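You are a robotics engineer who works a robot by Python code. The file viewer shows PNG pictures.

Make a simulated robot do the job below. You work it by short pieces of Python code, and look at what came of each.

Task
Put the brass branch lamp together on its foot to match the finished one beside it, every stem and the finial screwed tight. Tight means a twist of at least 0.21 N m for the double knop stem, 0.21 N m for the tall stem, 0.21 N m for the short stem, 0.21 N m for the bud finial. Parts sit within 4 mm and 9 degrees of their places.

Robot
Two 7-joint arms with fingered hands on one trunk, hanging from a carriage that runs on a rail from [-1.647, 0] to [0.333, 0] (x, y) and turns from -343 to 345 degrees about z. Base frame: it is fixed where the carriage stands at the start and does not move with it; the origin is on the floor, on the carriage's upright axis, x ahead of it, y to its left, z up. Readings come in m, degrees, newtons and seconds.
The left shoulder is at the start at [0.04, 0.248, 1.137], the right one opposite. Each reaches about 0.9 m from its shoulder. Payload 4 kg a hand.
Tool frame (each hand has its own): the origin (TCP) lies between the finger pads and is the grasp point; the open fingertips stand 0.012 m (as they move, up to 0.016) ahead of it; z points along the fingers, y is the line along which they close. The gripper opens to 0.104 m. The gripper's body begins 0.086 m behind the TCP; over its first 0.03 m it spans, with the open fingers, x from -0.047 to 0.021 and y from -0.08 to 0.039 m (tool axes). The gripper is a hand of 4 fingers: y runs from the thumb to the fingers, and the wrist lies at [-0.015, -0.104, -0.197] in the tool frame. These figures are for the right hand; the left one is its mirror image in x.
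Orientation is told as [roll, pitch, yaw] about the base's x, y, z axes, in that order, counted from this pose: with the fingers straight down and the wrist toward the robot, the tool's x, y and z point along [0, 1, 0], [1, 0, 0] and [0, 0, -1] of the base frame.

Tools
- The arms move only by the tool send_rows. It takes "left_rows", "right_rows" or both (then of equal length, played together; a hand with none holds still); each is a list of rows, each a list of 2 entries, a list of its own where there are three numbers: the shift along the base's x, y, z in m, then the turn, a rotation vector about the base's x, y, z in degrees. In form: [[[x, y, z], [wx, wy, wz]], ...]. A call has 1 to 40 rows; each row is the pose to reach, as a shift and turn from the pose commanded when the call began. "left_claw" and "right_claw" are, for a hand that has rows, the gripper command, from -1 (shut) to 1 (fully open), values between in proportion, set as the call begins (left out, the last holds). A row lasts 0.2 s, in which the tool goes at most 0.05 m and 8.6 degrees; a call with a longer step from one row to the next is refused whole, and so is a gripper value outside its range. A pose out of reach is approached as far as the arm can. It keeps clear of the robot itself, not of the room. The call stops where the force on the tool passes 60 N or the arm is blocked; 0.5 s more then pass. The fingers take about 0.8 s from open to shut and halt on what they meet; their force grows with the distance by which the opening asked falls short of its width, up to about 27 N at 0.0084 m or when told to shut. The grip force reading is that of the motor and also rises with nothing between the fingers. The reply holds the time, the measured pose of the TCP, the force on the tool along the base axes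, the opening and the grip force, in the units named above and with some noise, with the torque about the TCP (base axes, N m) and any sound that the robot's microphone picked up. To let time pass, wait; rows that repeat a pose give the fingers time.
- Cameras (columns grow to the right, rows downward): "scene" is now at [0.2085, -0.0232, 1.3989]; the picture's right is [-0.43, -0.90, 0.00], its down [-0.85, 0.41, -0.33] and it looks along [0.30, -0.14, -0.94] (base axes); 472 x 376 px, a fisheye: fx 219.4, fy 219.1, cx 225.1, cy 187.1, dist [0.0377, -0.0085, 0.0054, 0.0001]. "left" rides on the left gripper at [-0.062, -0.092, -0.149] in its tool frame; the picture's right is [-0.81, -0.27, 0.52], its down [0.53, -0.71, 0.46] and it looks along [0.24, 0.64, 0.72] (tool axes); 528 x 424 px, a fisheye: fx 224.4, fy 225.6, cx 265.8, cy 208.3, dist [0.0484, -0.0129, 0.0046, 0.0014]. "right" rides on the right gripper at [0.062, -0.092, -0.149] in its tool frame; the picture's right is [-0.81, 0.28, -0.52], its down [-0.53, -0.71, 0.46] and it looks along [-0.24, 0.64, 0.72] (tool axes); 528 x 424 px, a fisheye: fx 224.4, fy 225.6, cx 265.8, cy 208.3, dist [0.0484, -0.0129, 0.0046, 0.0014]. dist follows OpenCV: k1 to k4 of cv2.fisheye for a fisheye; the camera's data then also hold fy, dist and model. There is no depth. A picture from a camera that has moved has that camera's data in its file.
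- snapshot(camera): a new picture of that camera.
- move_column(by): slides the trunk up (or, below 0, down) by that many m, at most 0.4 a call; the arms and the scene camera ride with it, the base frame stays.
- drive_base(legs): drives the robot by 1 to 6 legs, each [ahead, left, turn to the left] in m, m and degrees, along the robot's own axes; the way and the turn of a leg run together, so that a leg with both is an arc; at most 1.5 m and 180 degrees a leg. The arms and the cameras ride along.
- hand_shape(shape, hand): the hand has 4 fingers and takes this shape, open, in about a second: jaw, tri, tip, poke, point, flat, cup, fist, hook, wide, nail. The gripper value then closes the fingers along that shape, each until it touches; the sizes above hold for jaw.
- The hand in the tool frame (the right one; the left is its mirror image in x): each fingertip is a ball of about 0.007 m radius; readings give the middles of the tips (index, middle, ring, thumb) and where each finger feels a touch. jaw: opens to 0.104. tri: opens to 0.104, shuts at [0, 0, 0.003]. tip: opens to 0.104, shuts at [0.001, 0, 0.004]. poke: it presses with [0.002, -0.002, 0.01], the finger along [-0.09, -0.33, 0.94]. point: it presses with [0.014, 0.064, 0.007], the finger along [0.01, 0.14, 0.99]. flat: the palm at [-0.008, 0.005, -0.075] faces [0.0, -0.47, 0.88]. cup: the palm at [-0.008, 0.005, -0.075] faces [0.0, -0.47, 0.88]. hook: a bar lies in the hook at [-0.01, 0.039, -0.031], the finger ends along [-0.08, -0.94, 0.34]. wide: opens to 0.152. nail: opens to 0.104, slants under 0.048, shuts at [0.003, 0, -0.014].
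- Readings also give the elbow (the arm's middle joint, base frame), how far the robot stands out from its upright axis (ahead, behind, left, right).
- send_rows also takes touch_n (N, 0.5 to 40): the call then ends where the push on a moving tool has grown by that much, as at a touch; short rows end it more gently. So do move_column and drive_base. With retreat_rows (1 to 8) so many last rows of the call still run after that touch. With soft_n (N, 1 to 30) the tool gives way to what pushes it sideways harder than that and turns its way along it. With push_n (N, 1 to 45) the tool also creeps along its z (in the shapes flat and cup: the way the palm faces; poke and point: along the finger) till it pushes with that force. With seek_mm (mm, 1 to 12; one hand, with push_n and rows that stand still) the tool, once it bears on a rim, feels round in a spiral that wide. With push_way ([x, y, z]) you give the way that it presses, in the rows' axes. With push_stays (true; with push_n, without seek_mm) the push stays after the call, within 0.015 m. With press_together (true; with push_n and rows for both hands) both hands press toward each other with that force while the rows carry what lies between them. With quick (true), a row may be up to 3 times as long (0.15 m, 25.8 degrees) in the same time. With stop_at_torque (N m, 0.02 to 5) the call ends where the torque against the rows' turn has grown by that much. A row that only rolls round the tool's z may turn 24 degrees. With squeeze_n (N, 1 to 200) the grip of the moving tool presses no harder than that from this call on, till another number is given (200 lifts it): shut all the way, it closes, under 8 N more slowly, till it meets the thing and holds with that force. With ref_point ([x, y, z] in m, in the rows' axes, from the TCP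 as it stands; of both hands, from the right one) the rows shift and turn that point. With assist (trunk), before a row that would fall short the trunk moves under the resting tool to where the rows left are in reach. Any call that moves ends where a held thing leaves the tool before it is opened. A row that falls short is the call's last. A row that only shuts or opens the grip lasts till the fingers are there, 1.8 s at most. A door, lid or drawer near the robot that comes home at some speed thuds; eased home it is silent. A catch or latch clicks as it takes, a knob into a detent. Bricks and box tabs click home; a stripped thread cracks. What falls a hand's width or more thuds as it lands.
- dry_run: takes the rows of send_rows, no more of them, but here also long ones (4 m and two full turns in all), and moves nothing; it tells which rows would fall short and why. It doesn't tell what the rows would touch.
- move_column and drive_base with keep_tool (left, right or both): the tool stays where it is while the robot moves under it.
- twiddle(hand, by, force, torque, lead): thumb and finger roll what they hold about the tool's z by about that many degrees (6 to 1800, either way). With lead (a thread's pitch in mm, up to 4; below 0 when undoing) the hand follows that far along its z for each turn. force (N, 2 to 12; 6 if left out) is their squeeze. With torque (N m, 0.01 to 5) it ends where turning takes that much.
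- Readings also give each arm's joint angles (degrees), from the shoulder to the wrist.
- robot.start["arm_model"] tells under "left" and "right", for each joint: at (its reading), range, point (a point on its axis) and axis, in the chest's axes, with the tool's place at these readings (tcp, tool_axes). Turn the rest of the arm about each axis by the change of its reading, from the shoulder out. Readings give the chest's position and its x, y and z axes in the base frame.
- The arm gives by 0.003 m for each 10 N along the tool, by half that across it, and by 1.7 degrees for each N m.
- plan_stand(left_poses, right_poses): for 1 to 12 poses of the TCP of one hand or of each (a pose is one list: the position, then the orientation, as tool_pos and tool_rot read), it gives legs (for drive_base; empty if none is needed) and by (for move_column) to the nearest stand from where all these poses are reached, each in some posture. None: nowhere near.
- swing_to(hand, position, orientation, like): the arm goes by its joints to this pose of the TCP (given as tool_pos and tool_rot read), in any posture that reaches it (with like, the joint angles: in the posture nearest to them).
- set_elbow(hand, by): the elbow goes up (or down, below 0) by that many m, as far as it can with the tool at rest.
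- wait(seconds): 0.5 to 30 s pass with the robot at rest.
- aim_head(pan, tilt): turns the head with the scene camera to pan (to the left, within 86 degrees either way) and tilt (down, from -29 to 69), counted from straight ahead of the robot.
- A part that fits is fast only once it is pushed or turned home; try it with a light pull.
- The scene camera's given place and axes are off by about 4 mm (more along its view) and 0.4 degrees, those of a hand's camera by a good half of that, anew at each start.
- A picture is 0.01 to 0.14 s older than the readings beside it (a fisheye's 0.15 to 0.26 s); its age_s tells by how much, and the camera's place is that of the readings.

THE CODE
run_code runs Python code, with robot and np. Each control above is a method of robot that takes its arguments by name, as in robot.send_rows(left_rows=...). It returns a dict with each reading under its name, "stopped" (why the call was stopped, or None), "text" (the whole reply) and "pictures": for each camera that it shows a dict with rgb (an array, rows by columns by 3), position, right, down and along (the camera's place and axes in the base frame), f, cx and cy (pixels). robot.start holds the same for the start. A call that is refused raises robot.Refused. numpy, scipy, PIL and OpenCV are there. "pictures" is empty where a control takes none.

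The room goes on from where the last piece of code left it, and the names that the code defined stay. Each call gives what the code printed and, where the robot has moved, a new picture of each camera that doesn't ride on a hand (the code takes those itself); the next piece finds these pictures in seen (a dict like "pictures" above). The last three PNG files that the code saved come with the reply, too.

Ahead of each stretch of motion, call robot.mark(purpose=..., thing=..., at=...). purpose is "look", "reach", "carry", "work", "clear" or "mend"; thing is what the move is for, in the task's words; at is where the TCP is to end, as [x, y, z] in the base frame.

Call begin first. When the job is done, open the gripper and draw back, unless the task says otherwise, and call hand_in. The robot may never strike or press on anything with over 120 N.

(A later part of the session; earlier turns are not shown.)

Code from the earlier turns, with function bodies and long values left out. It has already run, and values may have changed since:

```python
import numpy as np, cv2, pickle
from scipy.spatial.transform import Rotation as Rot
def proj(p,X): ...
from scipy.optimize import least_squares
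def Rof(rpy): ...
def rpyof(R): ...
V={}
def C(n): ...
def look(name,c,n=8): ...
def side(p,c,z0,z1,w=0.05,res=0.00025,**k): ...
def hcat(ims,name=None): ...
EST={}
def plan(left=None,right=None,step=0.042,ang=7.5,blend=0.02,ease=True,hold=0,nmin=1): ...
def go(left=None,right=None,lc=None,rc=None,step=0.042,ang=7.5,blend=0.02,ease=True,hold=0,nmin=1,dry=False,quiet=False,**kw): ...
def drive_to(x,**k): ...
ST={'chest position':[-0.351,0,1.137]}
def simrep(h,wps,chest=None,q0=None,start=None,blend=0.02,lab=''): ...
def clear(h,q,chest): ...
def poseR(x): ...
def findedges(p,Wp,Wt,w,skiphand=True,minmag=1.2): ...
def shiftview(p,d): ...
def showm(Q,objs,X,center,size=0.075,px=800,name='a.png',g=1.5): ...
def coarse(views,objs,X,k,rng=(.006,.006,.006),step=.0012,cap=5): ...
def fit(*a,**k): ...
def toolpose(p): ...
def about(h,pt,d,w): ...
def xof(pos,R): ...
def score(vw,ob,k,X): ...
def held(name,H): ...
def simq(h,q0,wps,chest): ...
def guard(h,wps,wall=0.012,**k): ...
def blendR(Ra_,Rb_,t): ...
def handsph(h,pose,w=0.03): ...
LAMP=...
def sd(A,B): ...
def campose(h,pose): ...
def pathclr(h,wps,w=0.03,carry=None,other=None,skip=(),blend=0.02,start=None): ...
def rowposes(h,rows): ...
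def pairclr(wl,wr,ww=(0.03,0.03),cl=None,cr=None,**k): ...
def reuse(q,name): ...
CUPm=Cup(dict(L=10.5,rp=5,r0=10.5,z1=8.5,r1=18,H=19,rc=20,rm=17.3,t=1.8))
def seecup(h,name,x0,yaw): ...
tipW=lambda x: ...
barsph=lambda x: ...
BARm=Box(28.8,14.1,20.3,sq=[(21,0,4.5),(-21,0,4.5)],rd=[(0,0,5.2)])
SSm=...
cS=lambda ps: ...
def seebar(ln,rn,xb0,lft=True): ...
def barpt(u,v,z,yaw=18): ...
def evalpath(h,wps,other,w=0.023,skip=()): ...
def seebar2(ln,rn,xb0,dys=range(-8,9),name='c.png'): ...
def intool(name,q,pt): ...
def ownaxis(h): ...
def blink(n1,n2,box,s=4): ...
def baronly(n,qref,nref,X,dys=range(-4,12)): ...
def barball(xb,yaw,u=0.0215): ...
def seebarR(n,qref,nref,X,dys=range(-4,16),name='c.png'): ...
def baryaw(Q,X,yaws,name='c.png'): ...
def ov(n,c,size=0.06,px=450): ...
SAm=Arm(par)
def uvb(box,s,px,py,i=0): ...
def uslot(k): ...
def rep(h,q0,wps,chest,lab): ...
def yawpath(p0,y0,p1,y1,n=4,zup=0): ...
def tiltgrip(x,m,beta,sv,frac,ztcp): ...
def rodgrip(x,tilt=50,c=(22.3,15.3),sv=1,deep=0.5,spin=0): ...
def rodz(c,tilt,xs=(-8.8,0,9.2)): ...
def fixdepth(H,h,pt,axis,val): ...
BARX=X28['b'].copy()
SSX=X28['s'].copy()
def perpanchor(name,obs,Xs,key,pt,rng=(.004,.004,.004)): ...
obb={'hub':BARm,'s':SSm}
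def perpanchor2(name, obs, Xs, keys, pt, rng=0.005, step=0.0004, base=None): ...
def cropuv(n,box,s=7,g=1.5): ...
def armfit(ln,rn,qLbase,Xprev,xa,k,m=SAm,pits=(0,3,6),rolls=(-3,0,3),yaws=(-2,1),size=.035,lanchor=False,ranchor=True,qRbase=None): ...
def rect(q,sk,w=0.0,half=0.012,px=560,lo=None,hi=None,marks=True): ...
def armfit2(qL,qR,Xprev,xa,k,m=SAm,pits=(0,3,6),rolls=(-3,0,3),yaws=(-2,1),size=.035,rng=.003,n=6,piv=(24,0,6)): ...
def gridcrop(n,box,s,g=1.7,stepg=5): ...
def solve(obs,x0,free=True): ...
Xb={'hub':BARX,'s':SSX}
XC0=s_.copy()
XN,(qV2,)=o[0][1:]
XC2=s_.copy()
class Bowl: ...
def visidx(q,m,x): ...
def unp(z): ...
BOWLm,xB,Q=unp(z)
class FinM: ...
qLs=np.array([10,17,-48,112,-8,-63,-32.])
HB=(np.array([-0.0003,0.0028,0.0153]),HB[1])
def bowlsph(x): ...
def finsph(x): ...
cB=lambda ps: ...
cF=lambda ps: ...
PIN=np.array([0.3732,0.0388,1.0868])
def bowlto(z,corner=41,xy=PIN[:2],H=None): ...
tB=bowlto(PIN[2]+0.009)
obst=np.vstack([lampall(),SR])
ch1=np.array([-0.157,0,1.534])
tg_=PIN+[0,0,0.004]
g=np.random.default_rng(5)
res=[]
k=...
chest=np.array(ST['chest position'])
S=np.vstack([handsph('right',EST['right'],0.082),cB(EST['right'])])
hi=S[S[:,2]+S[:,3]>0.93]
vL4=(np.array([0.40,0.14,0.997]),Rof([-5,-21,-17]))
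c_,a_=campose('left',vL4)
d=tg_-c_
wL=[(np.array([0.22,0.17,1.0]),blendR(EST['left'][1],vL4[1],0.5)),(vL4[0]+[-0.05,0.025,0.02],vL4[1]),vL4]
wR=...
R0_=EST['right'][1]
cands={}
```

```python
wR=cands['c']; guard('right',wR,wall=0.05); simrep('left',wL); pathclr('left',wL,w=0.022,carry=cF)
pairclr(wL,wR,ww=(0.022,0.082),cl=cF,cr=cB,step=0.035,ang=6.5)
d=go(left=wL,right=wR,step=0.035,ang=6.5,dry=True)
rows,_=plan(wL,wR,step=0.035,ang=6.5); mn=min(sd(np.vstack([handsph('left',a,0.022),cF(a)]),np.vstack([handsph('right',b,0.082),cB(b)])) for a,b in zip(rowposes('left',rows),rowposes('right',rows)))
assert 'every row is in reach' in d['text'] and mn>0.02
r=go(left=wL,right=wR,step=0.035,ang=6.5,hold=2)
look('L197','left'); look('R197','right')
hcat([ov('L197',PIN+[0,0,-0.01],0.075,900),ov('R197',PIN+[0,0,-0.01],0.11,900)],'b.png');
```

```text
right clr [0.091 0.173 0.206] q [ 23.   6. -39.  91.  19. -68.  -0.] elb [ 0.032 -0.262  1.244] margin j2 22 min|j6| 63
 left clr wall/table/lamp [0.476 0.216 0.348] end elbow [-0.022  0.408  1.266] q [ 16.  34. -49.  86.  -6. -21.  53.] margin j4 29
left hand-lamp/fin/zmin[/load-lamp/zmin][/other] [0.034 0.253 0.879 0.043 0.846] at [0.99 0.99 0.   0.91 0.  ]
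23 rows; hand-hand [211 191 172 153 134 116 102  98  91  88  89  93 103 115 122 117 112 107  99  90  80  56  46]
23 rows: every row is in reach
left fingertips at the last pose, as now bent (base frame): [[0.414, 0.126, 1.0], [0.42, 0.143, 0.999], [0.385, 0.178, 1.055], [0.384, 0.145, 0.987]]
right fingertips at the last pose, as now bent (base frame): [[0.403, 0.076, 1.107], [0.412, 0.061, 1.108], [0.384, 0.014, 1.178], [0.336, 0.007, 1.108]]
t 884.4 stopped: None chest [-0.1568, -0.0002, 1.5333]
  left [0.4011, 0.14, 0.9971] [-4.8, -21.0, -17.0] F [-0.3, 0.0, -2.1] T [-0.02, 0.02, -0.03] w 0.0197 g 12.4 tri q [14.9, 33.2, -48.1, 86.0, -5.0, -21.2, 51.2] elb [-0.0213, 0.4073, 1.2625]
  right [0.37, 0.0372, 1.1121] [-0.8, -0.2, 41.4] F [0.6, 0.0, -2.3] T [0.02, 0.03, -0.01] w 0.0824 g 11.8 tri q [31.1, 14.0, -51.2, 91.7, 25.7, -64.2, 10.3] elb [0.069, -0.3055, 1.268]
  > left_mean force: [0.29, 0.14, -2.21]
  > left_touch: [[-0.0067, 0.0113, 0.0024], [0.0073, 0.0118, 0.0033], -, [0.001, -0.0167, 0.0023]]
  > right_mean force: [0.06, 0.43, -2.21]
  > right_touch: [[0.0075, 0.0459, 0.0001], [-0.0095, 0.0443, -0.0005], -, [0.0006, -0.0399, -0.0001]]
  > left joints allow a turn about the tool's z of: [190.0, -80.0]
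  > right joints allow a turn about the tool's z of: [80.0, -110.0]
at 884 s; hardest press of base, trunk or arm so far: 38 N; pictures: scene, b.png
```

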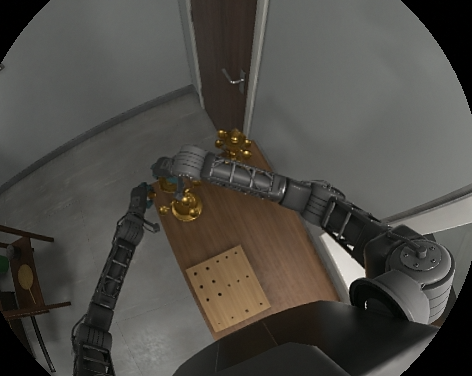

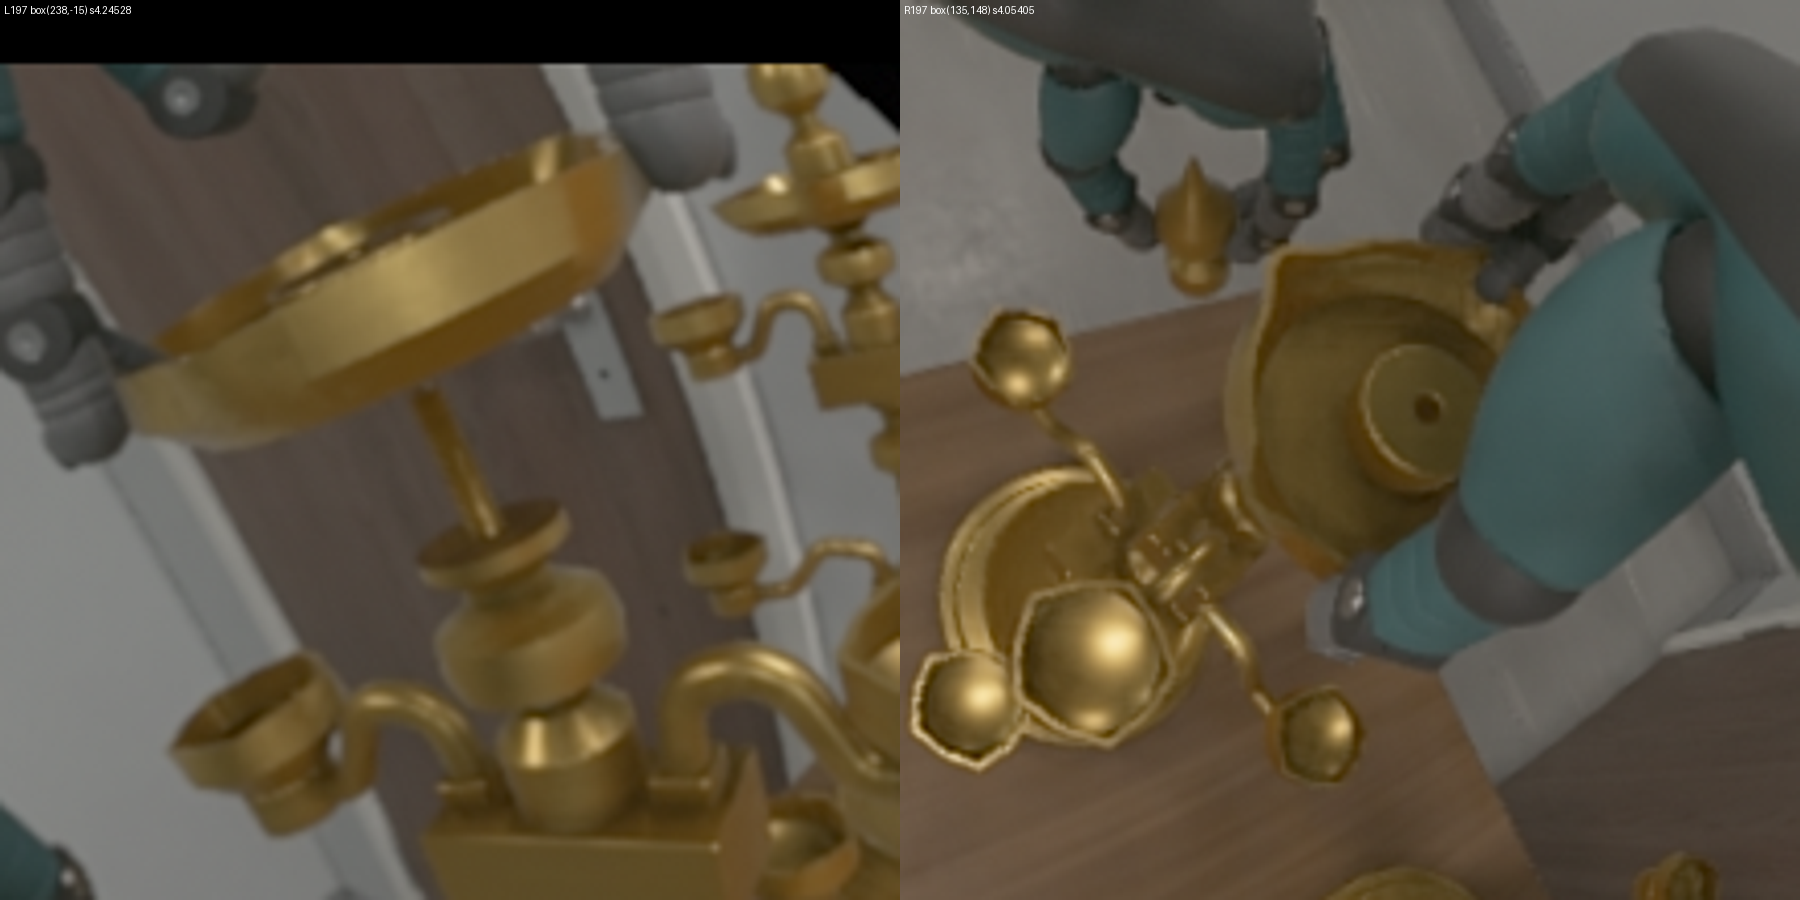

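```python
def lowcup(k,xy): return np.array([xy[0],xy[1],0.9150,0,0,np.radians(17+90*k-18)])
obJ={'s':SSm,'hub':BARm,'u0':CUPm,'u2':CUPm,'l1':CUPm,'l2':CUPm,'l3':CUPm,'l0':CUPm}
XJ={'s':SSX.copy(),'hub':BARX.copy(),'u0':XC0.copy(),'u2':XC2.copy(),'l0':lowcup(0,(0.461,0.068)),'l1':lowcup(1,(0.345,0.128)),'l2':lowcup(2,(0.283,0.010)),'l3':lowcup(3,(0.402,-0.049))}
print({k:np.round(LAMP[k][1,:3],4) for k in('c0','c1','c2','c3')})
q2=perpanchor2('R192',obb,Xb,('hub','s'),np.array([0.373,0.039,1.03]),base=reuse(qV2,'R192'),rng=.002)
qL=perpanchor2('L197',obb,Xb,('hub','s'),np.array([0.373,0.039,1.04]))
qR=C('R197'); xb=held('R197',HB)
XJ2=dict(XJ); XJ2['b']=xb; obJ2=dict(obJ); obJ2['b']=BOWLm
a_=showm([q2],obJ,XJ,np.array([0.35,0.03,0.99]),size=.13,px=900,name=None); b_=showm([qR],obJ2,XJ2,np.array([0.355,0.035,1.03]),size=.11,px=900,name=None); hcat([a_,b_],'b.png')
showm([qL],obJ2,XJ2,PIN-[0,0,0.01],size=.07,px=1000,name='c.png');
```

```text
{'c0': array([0.4615, 0.0681, 0.9181]), 'c1': array([0.3434, 0.1281, 0.9173]), 'c2': array([0.2829, 0.0083, 0.9181]), 'c3': array([ 0.4033, -0.0485,  0.9161])}
R192 shift [-0.2 -0.4  1.8] score 65
L197 shift [-0.2 -0.1 -0.2] score 727
at 884 s; hardest press of base, trunk or arm so far: 38 N; pictures: b.png, c.png
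```

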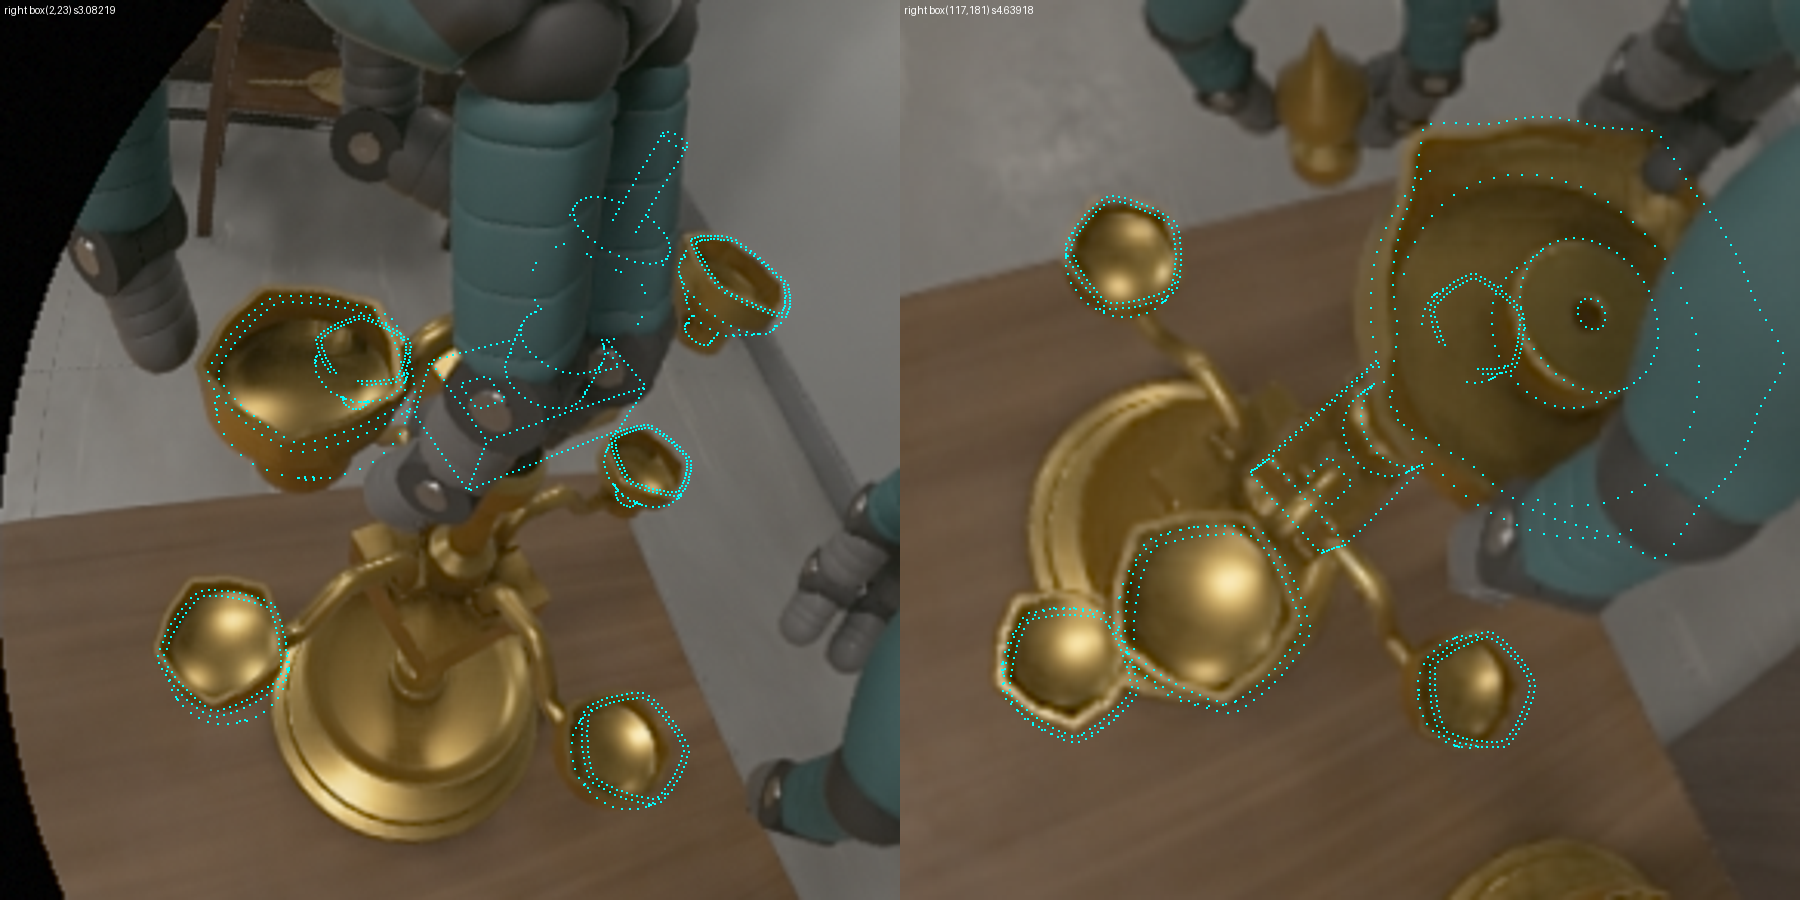

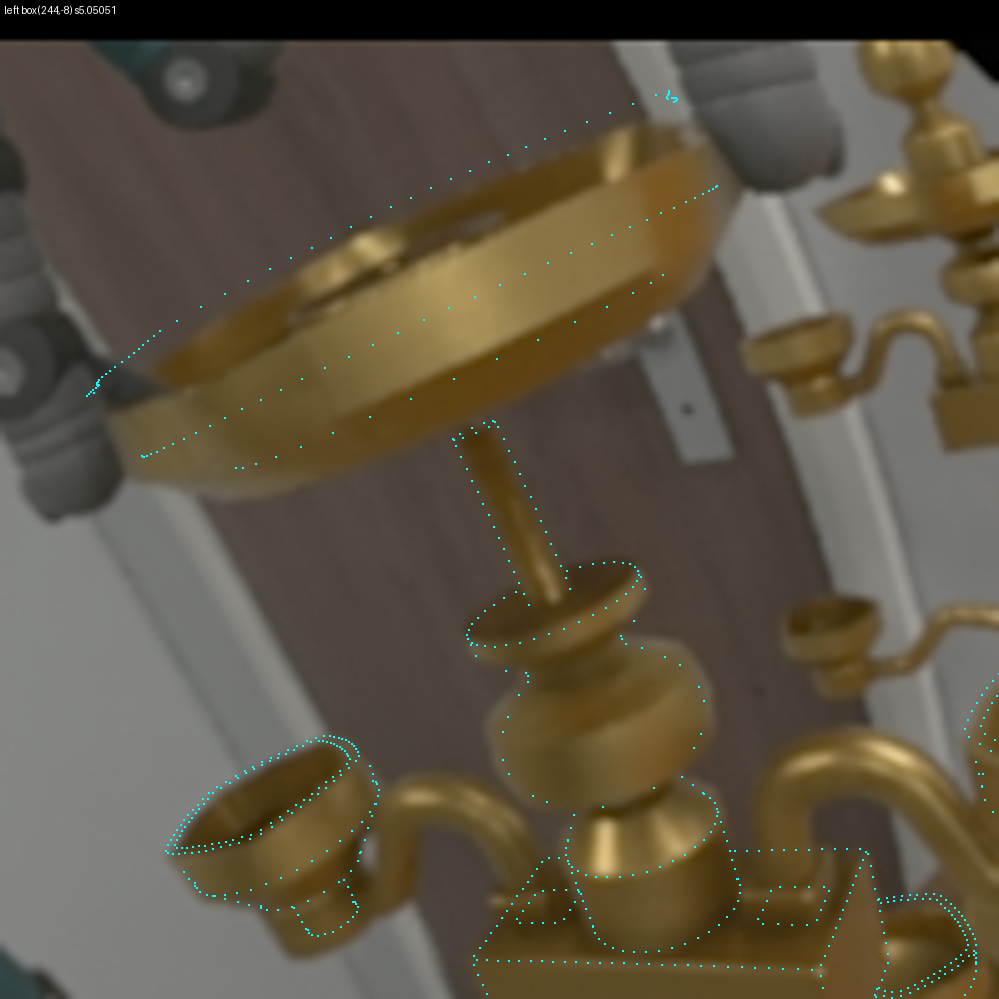

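```python
for k,kk in(('l0','c0'),('l1','c1'),('l2','c2'),('l3','c3')): XJ[k][:2]=LAMP[kk][1,:2]
qR=perpanchor2('R197',obJ,XJ,('u2','l1','l2','l3','hub'),np.array([0.34,0.03,1.0]),rng=.005)
def bowlfit(qL,qR,xb,tilts=((0,0),(0,3),(0,6),(2,4),(-2,4),(0,-3)),rng=.004,XJ=XJ,n=4,show_=True):
    ob_={'b':BOWLm,'s':SSm}; outs=[]; Rt=Rof([0,0,41.4])
    for tx,ty in tilts:
        Rw=Rot.from_rotvec(Rt@np.array([tx,-ty,0.]),degrees=True).as_matrix(); x_=xof(xb[:3],Rw@poseR(xb))
        X=coarse([qL,qR],ob_,{'b':x_,'s':XJ['s']},'b',rng=(rng,rng,rng+.002),step=.001); outs.append((score([qL,qR],ob_,'b',X),tx,ty,X))
    outs.sort(key=lambda t:-t[0]); o2=[]
    for sc,tx,ty,X in outs[:n]:
        Xf,Qf=fit([qL,qR],ob_,X,{'b':[.002,.002,.002,.04,.04,.04],'s':[1e-5]*3},ws=(2.5,2,1.5,1.2),vs=(.0003,.03),verbose=False,use={(0,'b'),(1,'b'),(0,'s')},skiphand=True)
        sc=score(Qf,ob_,'b',Xf); x_=Xf['b']; print('%.0f'%sc,(tx,ty),'hole off pin',np.round((x_[:3]-PIN)*1e3,1),'axis',np.round(np.degrees(poseR(x_)[:2,2]),1),'corner %.1f'%(np.degrees(np.arctan2(poseR(x_)[1,0],poseR(x_)[0,0]))%72)); o2.append((sc,Xf,Qf))
    o2.sort(key=lambda t:-t[0]); X,Q=o2[0][1:]
    if show_: showm(Q,ob_,X,X['b'][:3],size=.055,px=900,name='c.png')
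    return X,Q
xb=held('R197',HB); xb[:3]+=qR['position']-C('R197')['position']; xb[2]-=0.003
X40,Q40=bowlfit(qL,qR,xb,tilts=((0,0),(0,3),(0,6),(2,4),(-2,4),(0,-3),(0,-6),(2,-4),(-2,-4)))
```

```text
R197 shift [ 0.9 -3.3  0.2] score 1522
1393 (0, 6) hole off pin [ 3.1 -4.2  6.9] axis [-3.3  3.9] corner 41.3
1364 (-2, 4) hole off pin [ 2.4 -4.5  7. ] axis [-3.7  3.1] corner 38.0
1171 (0, 3) hole off pin [ 2.8 -4.   5.2] axis [-1.3  1.9] corner 40.8
1144 (2, 4) hole off pin [ 3.  -4.1  5.2] axis [-0.2  4.1] corner 39.2
at 884 s; hardest press of base, trunk or arm so far: 38 N; pictures: c.png
```

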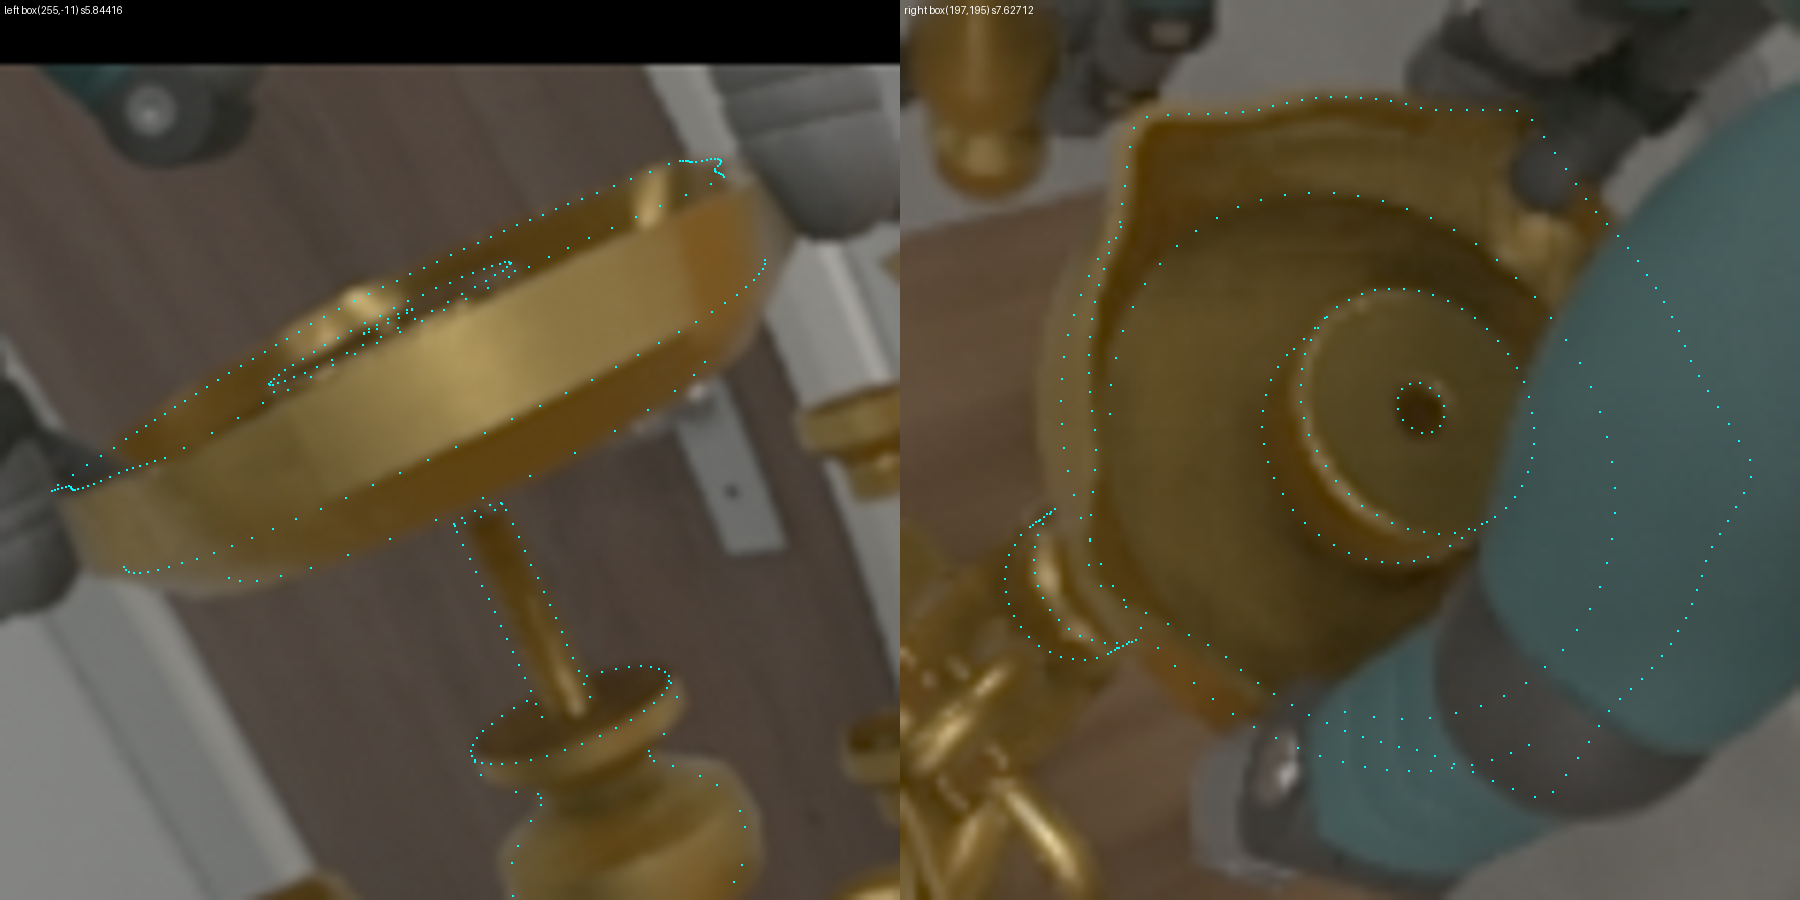

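```python
class Bowl2(Bowl):
    def inside(s,P):
        p=s.par; r=np.hypot(P[...,0],P[...,1])*1e3; z=P[...,2]*1e3
        ro=np.interp(z,[0,p['z1'],p['H']],[p['r0'],p['r1'],p['rm']])-.8; ri=np.interp(z,[p['hf']-.4,p['hf']-.39,p['H']],[0,p['rf'],p['rm']-p['t']+.5])
        return ((z>.6)&(z<p['H']-.6)&(r<ro)&(r>=ri))|((z>.4)&(z<p['hb']-.4)&(r<p['rb']-.4)&(r>p['rh']+.4))
    def curves(s,cam):
        p={k:v/1e3 for k,v in s.par.items()}; o=Bowl.curves(s,cam); az=np.arctan2(cam[1],cam[0])
        t=np.linspace(0,2*np.pi,90,endpoint=False)+.035; f=lambda t:np.c_[(s.rimr(t)-p['t'])*np.cos(t),(s.rimr(t)-p['t'])*np.sin(t),p['H']+0*t]; T=f(t+.003)-f(t-.003); o.append((f(t),T/np.linalg.norm(T,axis=1)[:,None]))
        for sg in(-1,1):
            a=az+sg*np.arccos(np.clip(p['r1']/np.hypot(cam[0],cam[1]),0,1)); u=np.linspace(.15,.85,5); r=p['r0']+(p['r1']-p['r0'])*u; z=p['z1']*u
            T=np.array([(p['r1']-p['r0'])*np.cos(a),(p['r1']-p['r0'])*np.sin(a),p['z1']]); o.append((np.c_[r*np.cos(a),r*np.sin(a),z],np.tile(T/np.linalg.norm(T),(5,1))))
        return o
B0=Bowl2(rb=15.,hb=16.2,hf=5.,rf=33.,H=17.7,rm=41.3,rc=47.7,wp=18.,z1=7.5,r1=42.,r0=31.,rh=3.0,t=2.)
tv=[perpanchor2(n,{'b':B0},{'b':xB},('b',),xB[:3]+[0,0,.012],rng=.007,step=.0006) for n in('L185','L184','R193','L189','L133')]
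keys=['rb','hb','hf','rf','H','rm','rc','wp','z1','r1','r0','rh','t']; p0=np.array([B0.par[k] for k in keys]); sg=np.array([1,1,1.5,2,1,1.5,1.5,3,1.5,1.5,3,.3,.3]); nk=len(keys)
xp0=X40['b']; z=np.zeros(nk+6+3*len(tv))
def unp(z):
    m=Bowl2(**dict(zip(keys,p0+z[:nk]*sg))); xp=xp0+z[nk:nk+6]*np.array([.002]*3+[.03]*3)
    return m,[(q,xp) for q in Q40]+[(shiftview(q,np.r_[z[nk+6+3*j:nk+9+3*j]*.0007,0,0,0]),xB) for j,q in enumerate(tv)]
for w in(3,2.5,2,1.5,1.2,1.0):
    m,VQ=unp(z); D=[]
    for j,(q,x) in enumerate(VQ):
        R=poseR(x); P,T=m.pts((q['position']-x[:3])@R); e,nn,ok=findedges(q,P@R.T+x[:3],T@R.T,w if j<1 else min(w,1.5),j==1); ok&=visidx(q,m,x); D.append((ok,e,nn))
    def res(z):
        m,VQ=unp(z); r=[]
        for j,((q,x),(ok,e,nn)) in enumerate(zip(VQ,D)):
            R=poseR(x); P,T=m.pts((q['position']-x[:3])@R); rr=((proj(q,P[ok]@R.T+x[:3])-e[ok])*nn[ok]).sum(1); c=max(.45,w/4); r.append(np.sign(rr)*np.sqrt(np.log1p((rr/c)**2))*c/.8*(1 if j<2 else .5))
        return np.r_[np.concatenate(r),z]
    z=least_squares(res,z,method='lm').x
BOWLm,VQ=unp(z); xp=VQ[0][1]; print({k:round(float(v),1) for k,v in BOWLm.par.items()})
print('hole off pin',np.round((xp[:3]-PIN)*1e3,1),'axis',np.round(np.degrees(poseR(xp)[:2,2]),1))
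X41={'b':xp,'s':SSX,'hub':BARX,'n':XN['n'],'u2':XJ['u2']}; ob41={'b':BOWLm,'s':SSm,'hub':BARm,'n':SAm,'u2':CUPm}
a_=showm([Q40[0]],ob41,X41,xp[:3],size=.055,px=900,name=None); b_=showm([Q40[1]],ob41,X41,np.array([0.362,0.036,1.06]),size=.07,px=900,name=None); hcat([a_,b_],'c.png');
```

```text
L185 shift [-1.6  1.6 -0.9] score 1381
L184 shift [-2.3  1.4 -0.5] score 1482
R193 shift [ 0.5  0.7 -0.4] score 1115
L189 shift [2.4 0.4 1.3] score 1111
L133 shift [-0.1 -0.3  0.3] score 1335
{'rb': 15.0, 'hb': 15.7, 'hf': 4.4, 'rf': 33.4, 'H': 17.3, 'rm': 40.6, 'rc': 47.2, 'wp': 18.7, 'z1': 7.9, 'r1': 41.8, 'r0': 30.8, 'rh': 2.9, 't': 2.1}
hole off pin [ 2.9 -4.4  7. ] axis [-4.1  3.8]
at 884 s; hardest press of base, trunk or arm so far: 38 N; pictures: c.png
```

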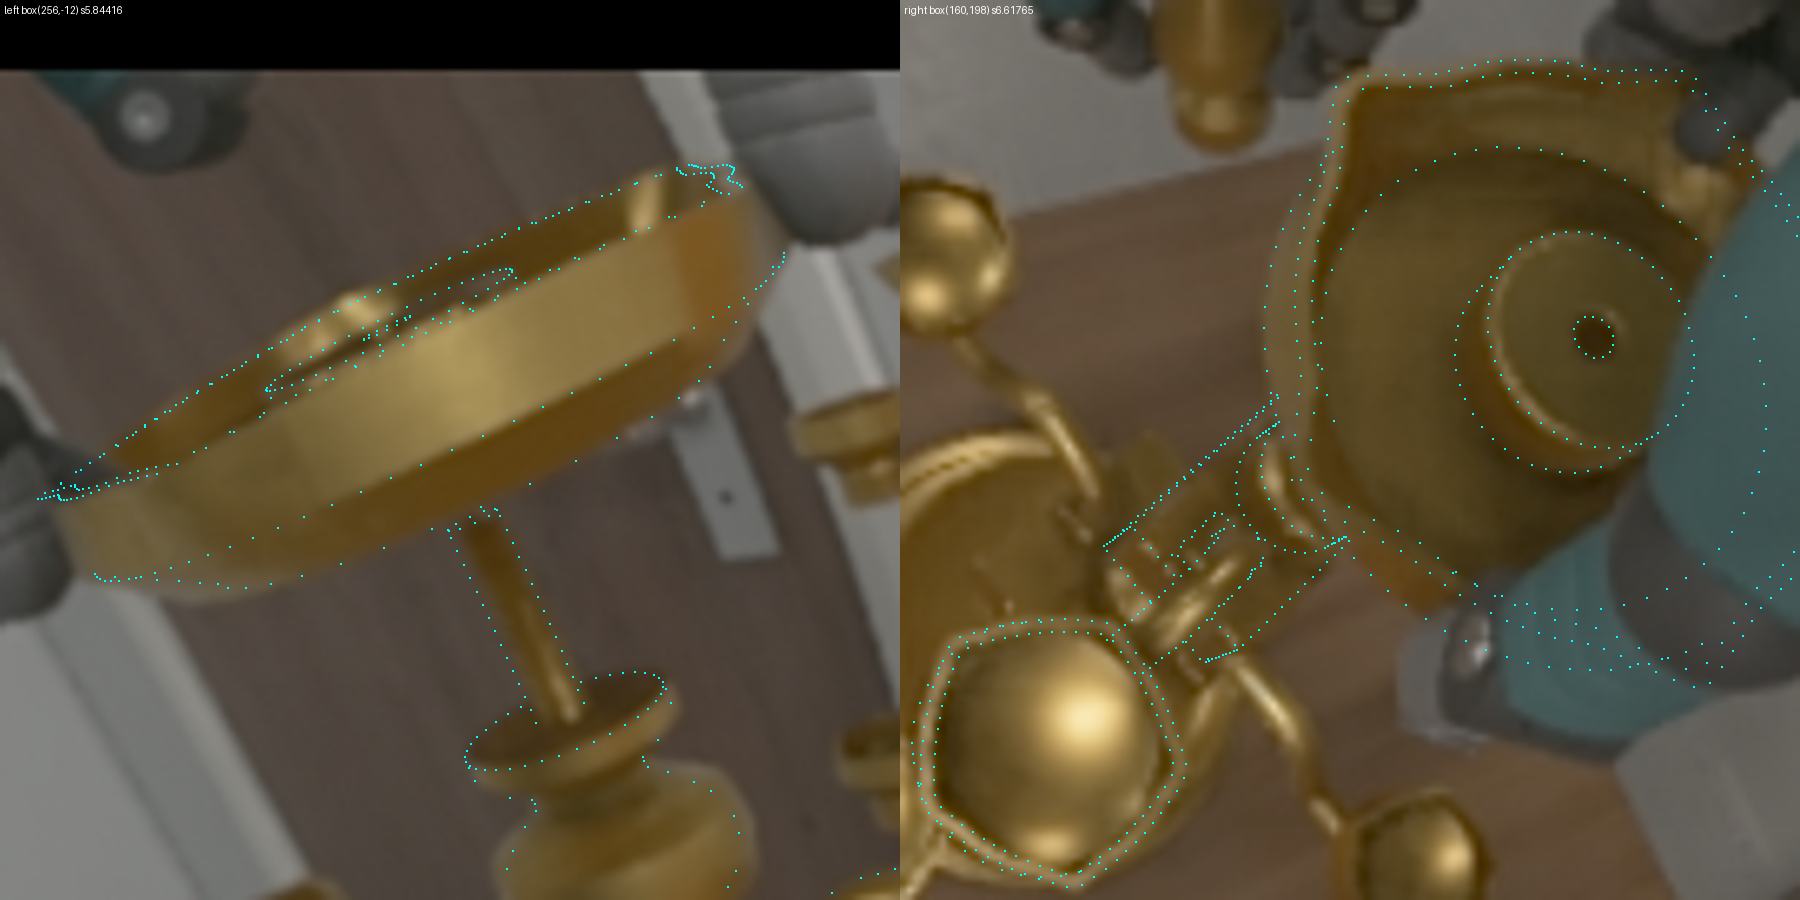

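```python
prS=SSm.pr.copy(); prS[:,1]=[.012,.012,.007,.007,.0125,.016,.016,.0125,.007,.007,.013,.013,.0028,.0028]
prS[:,0]=[0,.0133,.0195,.021,.0235,.027,.0335,.037,.0405,.043,.0465,.05,.05,.075]
import copy
SSm2=copy.deepcopy(SSm); SSm2.pr=prS; SSm2.so=prS; SSm2.cr=np.array([[0,.012],[.0133,.012],[.05,.013],[.075,.0028]])
obK={'b':BOWLm,'s':SSm2,'hub':BARm,'n':SAm,'u2':CUPm,'u0':CUPm,'l1':CUPm,'l3':CUPm}
SGK={'b':[.002,.002,.002,.03,.03,.03],'s':[.0003,.0003,.0004,.008,.008],'hub':[.0002,.0002,.0002,.002,.002,.005],'n':[.0004,.0004,.0003,.01,.01,.015],'u2':[.001,.001,.001,.03,.03,.05],'u0':[.001,.001,.001,.03,.03,.05],'l1':[.0015,.0015,.0015,.03,.03,.05],'l3':[.0015,.0015,.0015,.03,.03,.05]}
useK={(0,'b'),(0,'s'),(0,'hub'),(0,'n'),(0,'u0'),(0,'u2'),(1,'b'),(1,'s'),(1,'hub'),(1,'n'),(1,'u2'),(1,'l1'),(1,'l3')}
XK=dict(X41); XK.update({k:XJ[k] for k in('u0','l1','l3')})
def pinerr(X):
    tip=X['s'][:3]+poseR(X['s'])@[0,0,0.075]; x_=X['b']; e=x_[:3]-tip; ax=poseR(x_)[:,2]
    print('hole off pin tip',np.round(e*1e3,1),'lateral/along left view',np.round([e@[.62,.79,0]*1e3,e@[.79,-.62,0]*1e3],1),'axis',np.round(np.degrees(ax[:2]),1),'corner %.1f'%(np.degrees(np.arctan2(poseR(x_)[1,0],poseR(x_)[0,0]))%72)); return e,ax
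X42,Q42=fit(Q40,obK,XK,SGK,ws=(2,1.5,1.2),vs=(.001,.15),use=useK,skiphand=True); pinerr(X42)
print([np.round((q['position']-C(n)['position'])*1e3,1) for q,n in zip(Q42,('L197','R197'))])
a_=showm([Q42[0]],obK,X42,np.array([0.373,0.039,1.065]),size=.06,px=900,name=None); b_=showm([Q42[1]],obK,X42,np.array([0.36,0.036,1.03]),size=.05,px=900,name=None); hcat([a_,b_],'c.png');
```

```text
b [0.3758 0.0345 1.0936] tilt [ -4.   -4.1 113.4] sd [0.3 0.3 0.2] [0.2 0.2 0.4]
  s [0.3731 0.0392 1.0119] tilt [0.4 0.2 0. ] sd [0.2 0.2 0.2] [0.3 0.3 0. ]
  hub [0.3726 0.0393 0.9917] tilt [ 0.1  0.  20.3] sd [0.2 0.2 0.2] [0.1 0.1 0.2]
  n [0.3528 0.0328 1.0121] tilt [   0.5   -1.8 -158.6] sd [0.2 0.2 0.2] [0.5 0.4 0.6]
  u2 [0.3076 0.0149 1.0212] tilt [   1.2   -2.  -175.7] sd [0.3 0.3 0.3] [0.5 0.5 1. ]
  u0 [0.4382 0.0647 1.0207] tilt [0.4 1.4 2.7] sd [0.8 0.4 0.5] [0.6 0.8 2.4]
  l1 [0.3442 0.1274 0.915 ] tilt [ 0.2  0.3 88.6] sd [0.7 0.7 1.4] [1.4 1.4 1.8]
  l3 [ 0.4024 -0.0484  0.9149] tilt [  0.1  -0.6 268.5] sd [0.8 0.6 1.3] [1.4 1.3 2. ]
  pts [(0, 'b', 216, 0.29), (0, 's', 121, 0.33), (0, 'hub', 137, 0.41), (0, 'n', 64, 0.41), (0, 'u2', 73, 0.35), (0, 'u0', 93, 0.43), (1, 'b', 196, 0.26), (1, 's', 36, 0.41), (1, 'hub', 86, 0.42), (1, 'n', 54, 0.38), (1, 'u2', 148, 0.22), (1, 'l1', 81, 0.3), (1, 'l3', 117, 0.34)]
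hole off pin tip [ 2.5 -4.2  6.8] lateral/along left view [-1.8  4.6] axis [-4.1  4. ] corner 41.3
[array([-0. , -0.7, -1.1]), array([ 1.4, -3.1, -1.3])]
at 884 s; hardest press of base, trunk or arm so far: 38 N; pictures: c.png
```

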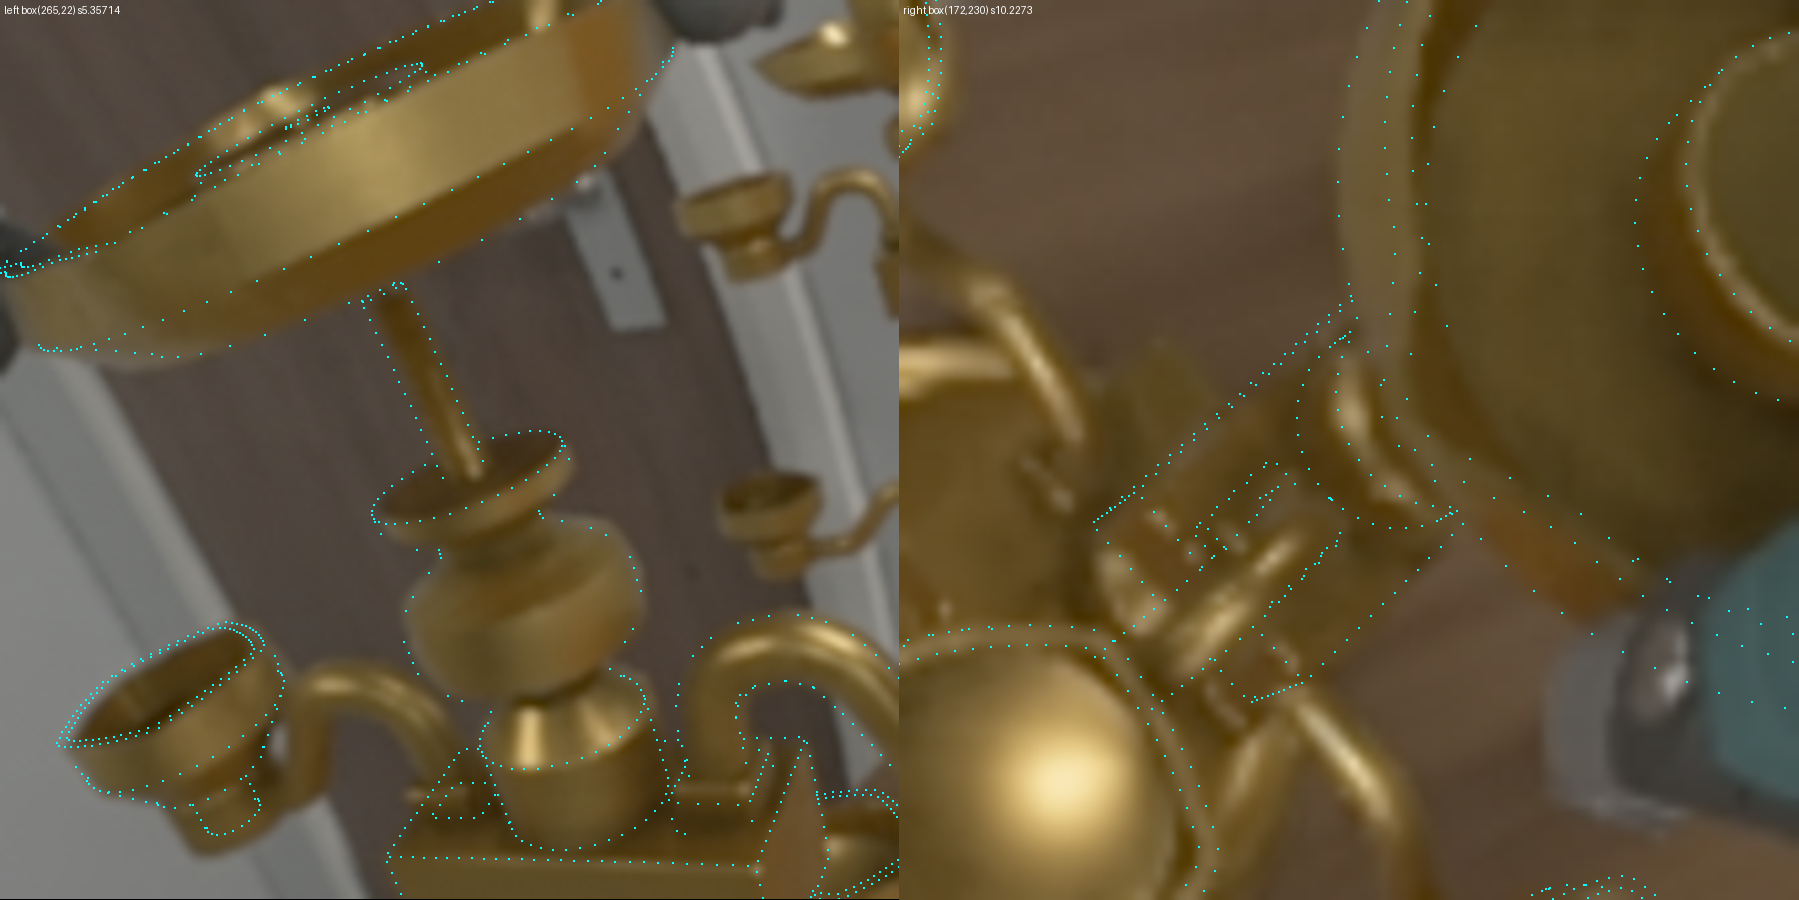

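```python
def bowlmove(X,Q,name,above,gain=1.0,extra=(0,0,0)):
    e,ax=pinerr(X); hole=X['b'][:3]-(Q[1]['position']-C(name)['position'])+(EST['right'][0]-toolpose(V[name])[0])
    w=gain*np.degrees(np.cross(ax,[0,0,1.])); d=-e+[0,0,above]+np.array(extra); Rw=Rot.from_rotvec(w,degrees=True).as_matrix()
    return about('right',hole,d,w),xof(X['b'][:3]+d,Rw@poseR(X['b']))
t,xe=bowlmove(X42,Q42,'R197',0.0028); print(np.round(t[0]-EST['right'][0],4),np.round(rpyof(t[1]),1)); guard('right',[t])
robot.mark(purpose='carry',thing='bowl onto the pin of the short stem',at=[float(v) for v in t[0]-[0,0,0.028]])
r=go(right=[t],step=0.003,ang=2,hold=2,touch_n=2)
look('L198','left'); look('R198','right')
def seebowl(ln,rn,Xp,Qp,xe,size=.06):
    X=dict(Xp); X['b']=xe; qL=reuse(Qp[0],ln)
    qR=perpanchor2(rn,obK,X,('u2','l1','l3','hub','n'),np.array([0.34,0.03,1.0]),rng=.005)
    u=np.array([0.34,0.03,1.0])-qR['position']; u/=np.linalg.norm(u); qR=shiftview(qR,np.r_[u*0.0,0,0,0])
    X=coarse([qL,qR],obK,X,'b',rng=(.003,.003,.003),step=.0007)
    SG={k:[1e-4]*3+[.001]*3 for k in obK}; SG['b']=[.002,.002,.002,.04,.04,.03]
    X,Q=fit([qL,qR],obK,X,SG,ws=(2,1.5,1.2),vs=(.001,.15),use=useK,skiphand=True,verbose=False); pinerr(X)
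    print([np.round((q['position']-C(n)['position'])*1e3,1) for q,n in zip(Q,(ln,rn))])
    a_=showm([Q[0]],obK,X,X['b'][:3]-[0,0,.005],size=.055,px=900,name=None); b_=showm([Q[1]],obK,X,np.array([0.362,0.036,1.06]),size=.07,px=900,name=None); hcat([a_,b_],'c.png'); return X,Q
X43,Q43=seebowl('L198','R198',X42,Q42,xe)
```

```text
hole off pin tip [ 2.5 -4.2  6.8] lateral/along left view [-1.8  4.6] axis [-4.1  4. ] corner 41.3
[-0.0012  0.0031 -0.0039] [ 5.   0.2 41.4]
right clr [0.069 0.379 0.196] q [ 31.  14. -49.  89.  32. -63.   8.] elb [ 0.066 -0.302  1.269] margin j2 37 min|j6| 63
t 886.1 stopped: None chest [-0.1568, -0.0003, 1.5332]
  right [0.3694, 0.04, 1.1075] [5.0, 0.0, 41.4] F [0.0, 0.4, -2.2] T [-0.01, 0.03, -0.01] w 0.0824 g 12.5 tri q [30.7, 13.9, -49.1, 89.5, 32.0, -62.5, 8.3] elb [0.0614, -0.3042, 1.2691]
  > right_mean force: [-0.13, 0.13, -2.58]
  > right_touch: [[0.0079, 0.0463, 0.0003], [-0.0092, 0.0443, 0.0], -, [-0.0005, -0.0404, 0.0005]]
  > right joints allow a turn about the tool's z of: [80.0, -100.0]
R198 shift [ 0.8 -0.8  0.2] score 1263
hole off pin tip [0.8 1.4 3.4] lateral/along left view [ 1.6 -0.2] axis [-0.7 -0.3] corner 40.8
[array([-0.8, -0.4, -1.5]), array([ 0.8, -0.9,  0.5])]
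at 886 s; hardest press of base, trunk or arm so far: 38 N; pictures: scene, c.png
```

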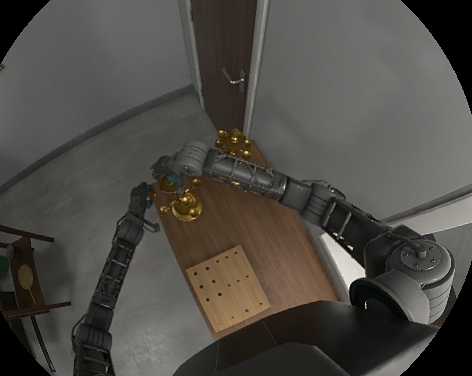

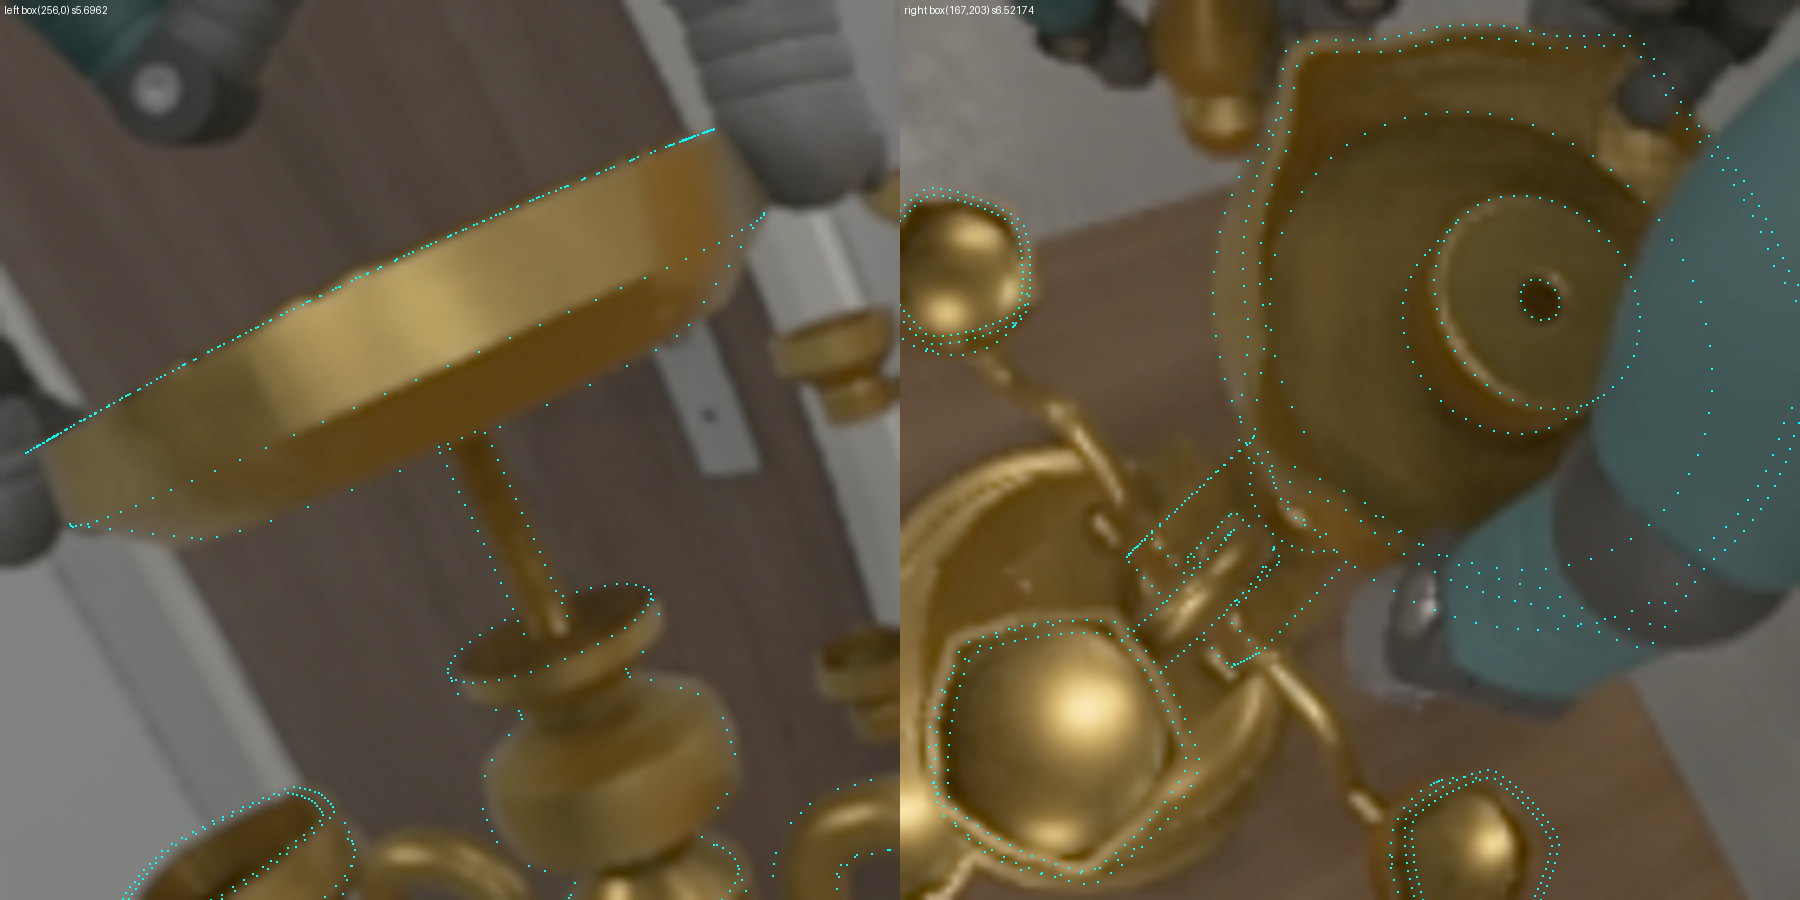

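```python
qL=reuse(Q42[0],'L198')
im=side(qL,PIN,1.045,1.115,0.055,0.00007,g=1.8,lab='L198'); im.save('b.png')
def anchorfull(name,starts,keys,X,base=None):
    o=[]
    for s_ in starts:
        q=shiftview(C(name),np.r_[np.array(s_)/1e3,0,0,0]); SG={k:[1e-5]*3 for k in obK}
        _,(q2,)=fit([q],obK,X,SG,ws=(3,2,1.5,1.2),vs=(.0015,.15),use={(0,k) for k in keys},skiphand=True,verbose=False)
        sc=sum(score([q2],obK,k,X) for k in keys); o.append((sc,q2))
    o.sort(key=lambda t:-t[0])
    for sc,q in o[:5]:
        hole=proj(q,PIN); print('%.0f'%sc,np.round((q['position']-C(name)['position'])*1e3,1),'pin at px',np.round(hole,1))
    return o[0][1]
qR=anchorfull('R198',[(x,y,z) for x in(0,1.5) for y in(-1,-2.5,-4) for z in(-1.5,1.5)],('u2','l1','l3','hub','n'),X43)
showm([qR],obK,X43,np.array([0.355,0.036,1.03]),size=.1,px=1100,name='c.png');
```

```text
1865 [ 0.1 -3.2  2.9] pin at px [254.1 256.9]
1792 [ 0.2 -0.7  2.2] pin at px [255.1 257.8]
1791 [ 0.6 -3.1  0.6] pin at px [254.1 256.1]
1759 [-1.2 -3.4  1.2] pin at px [255.7 255.7]
1741 [ 0.8 -3.1 -0.7] pin at px [254.3 255.6]
at 886 s; hardest press of base, trunk or arm so far: 38 N; pictures: b.png, c.png
```

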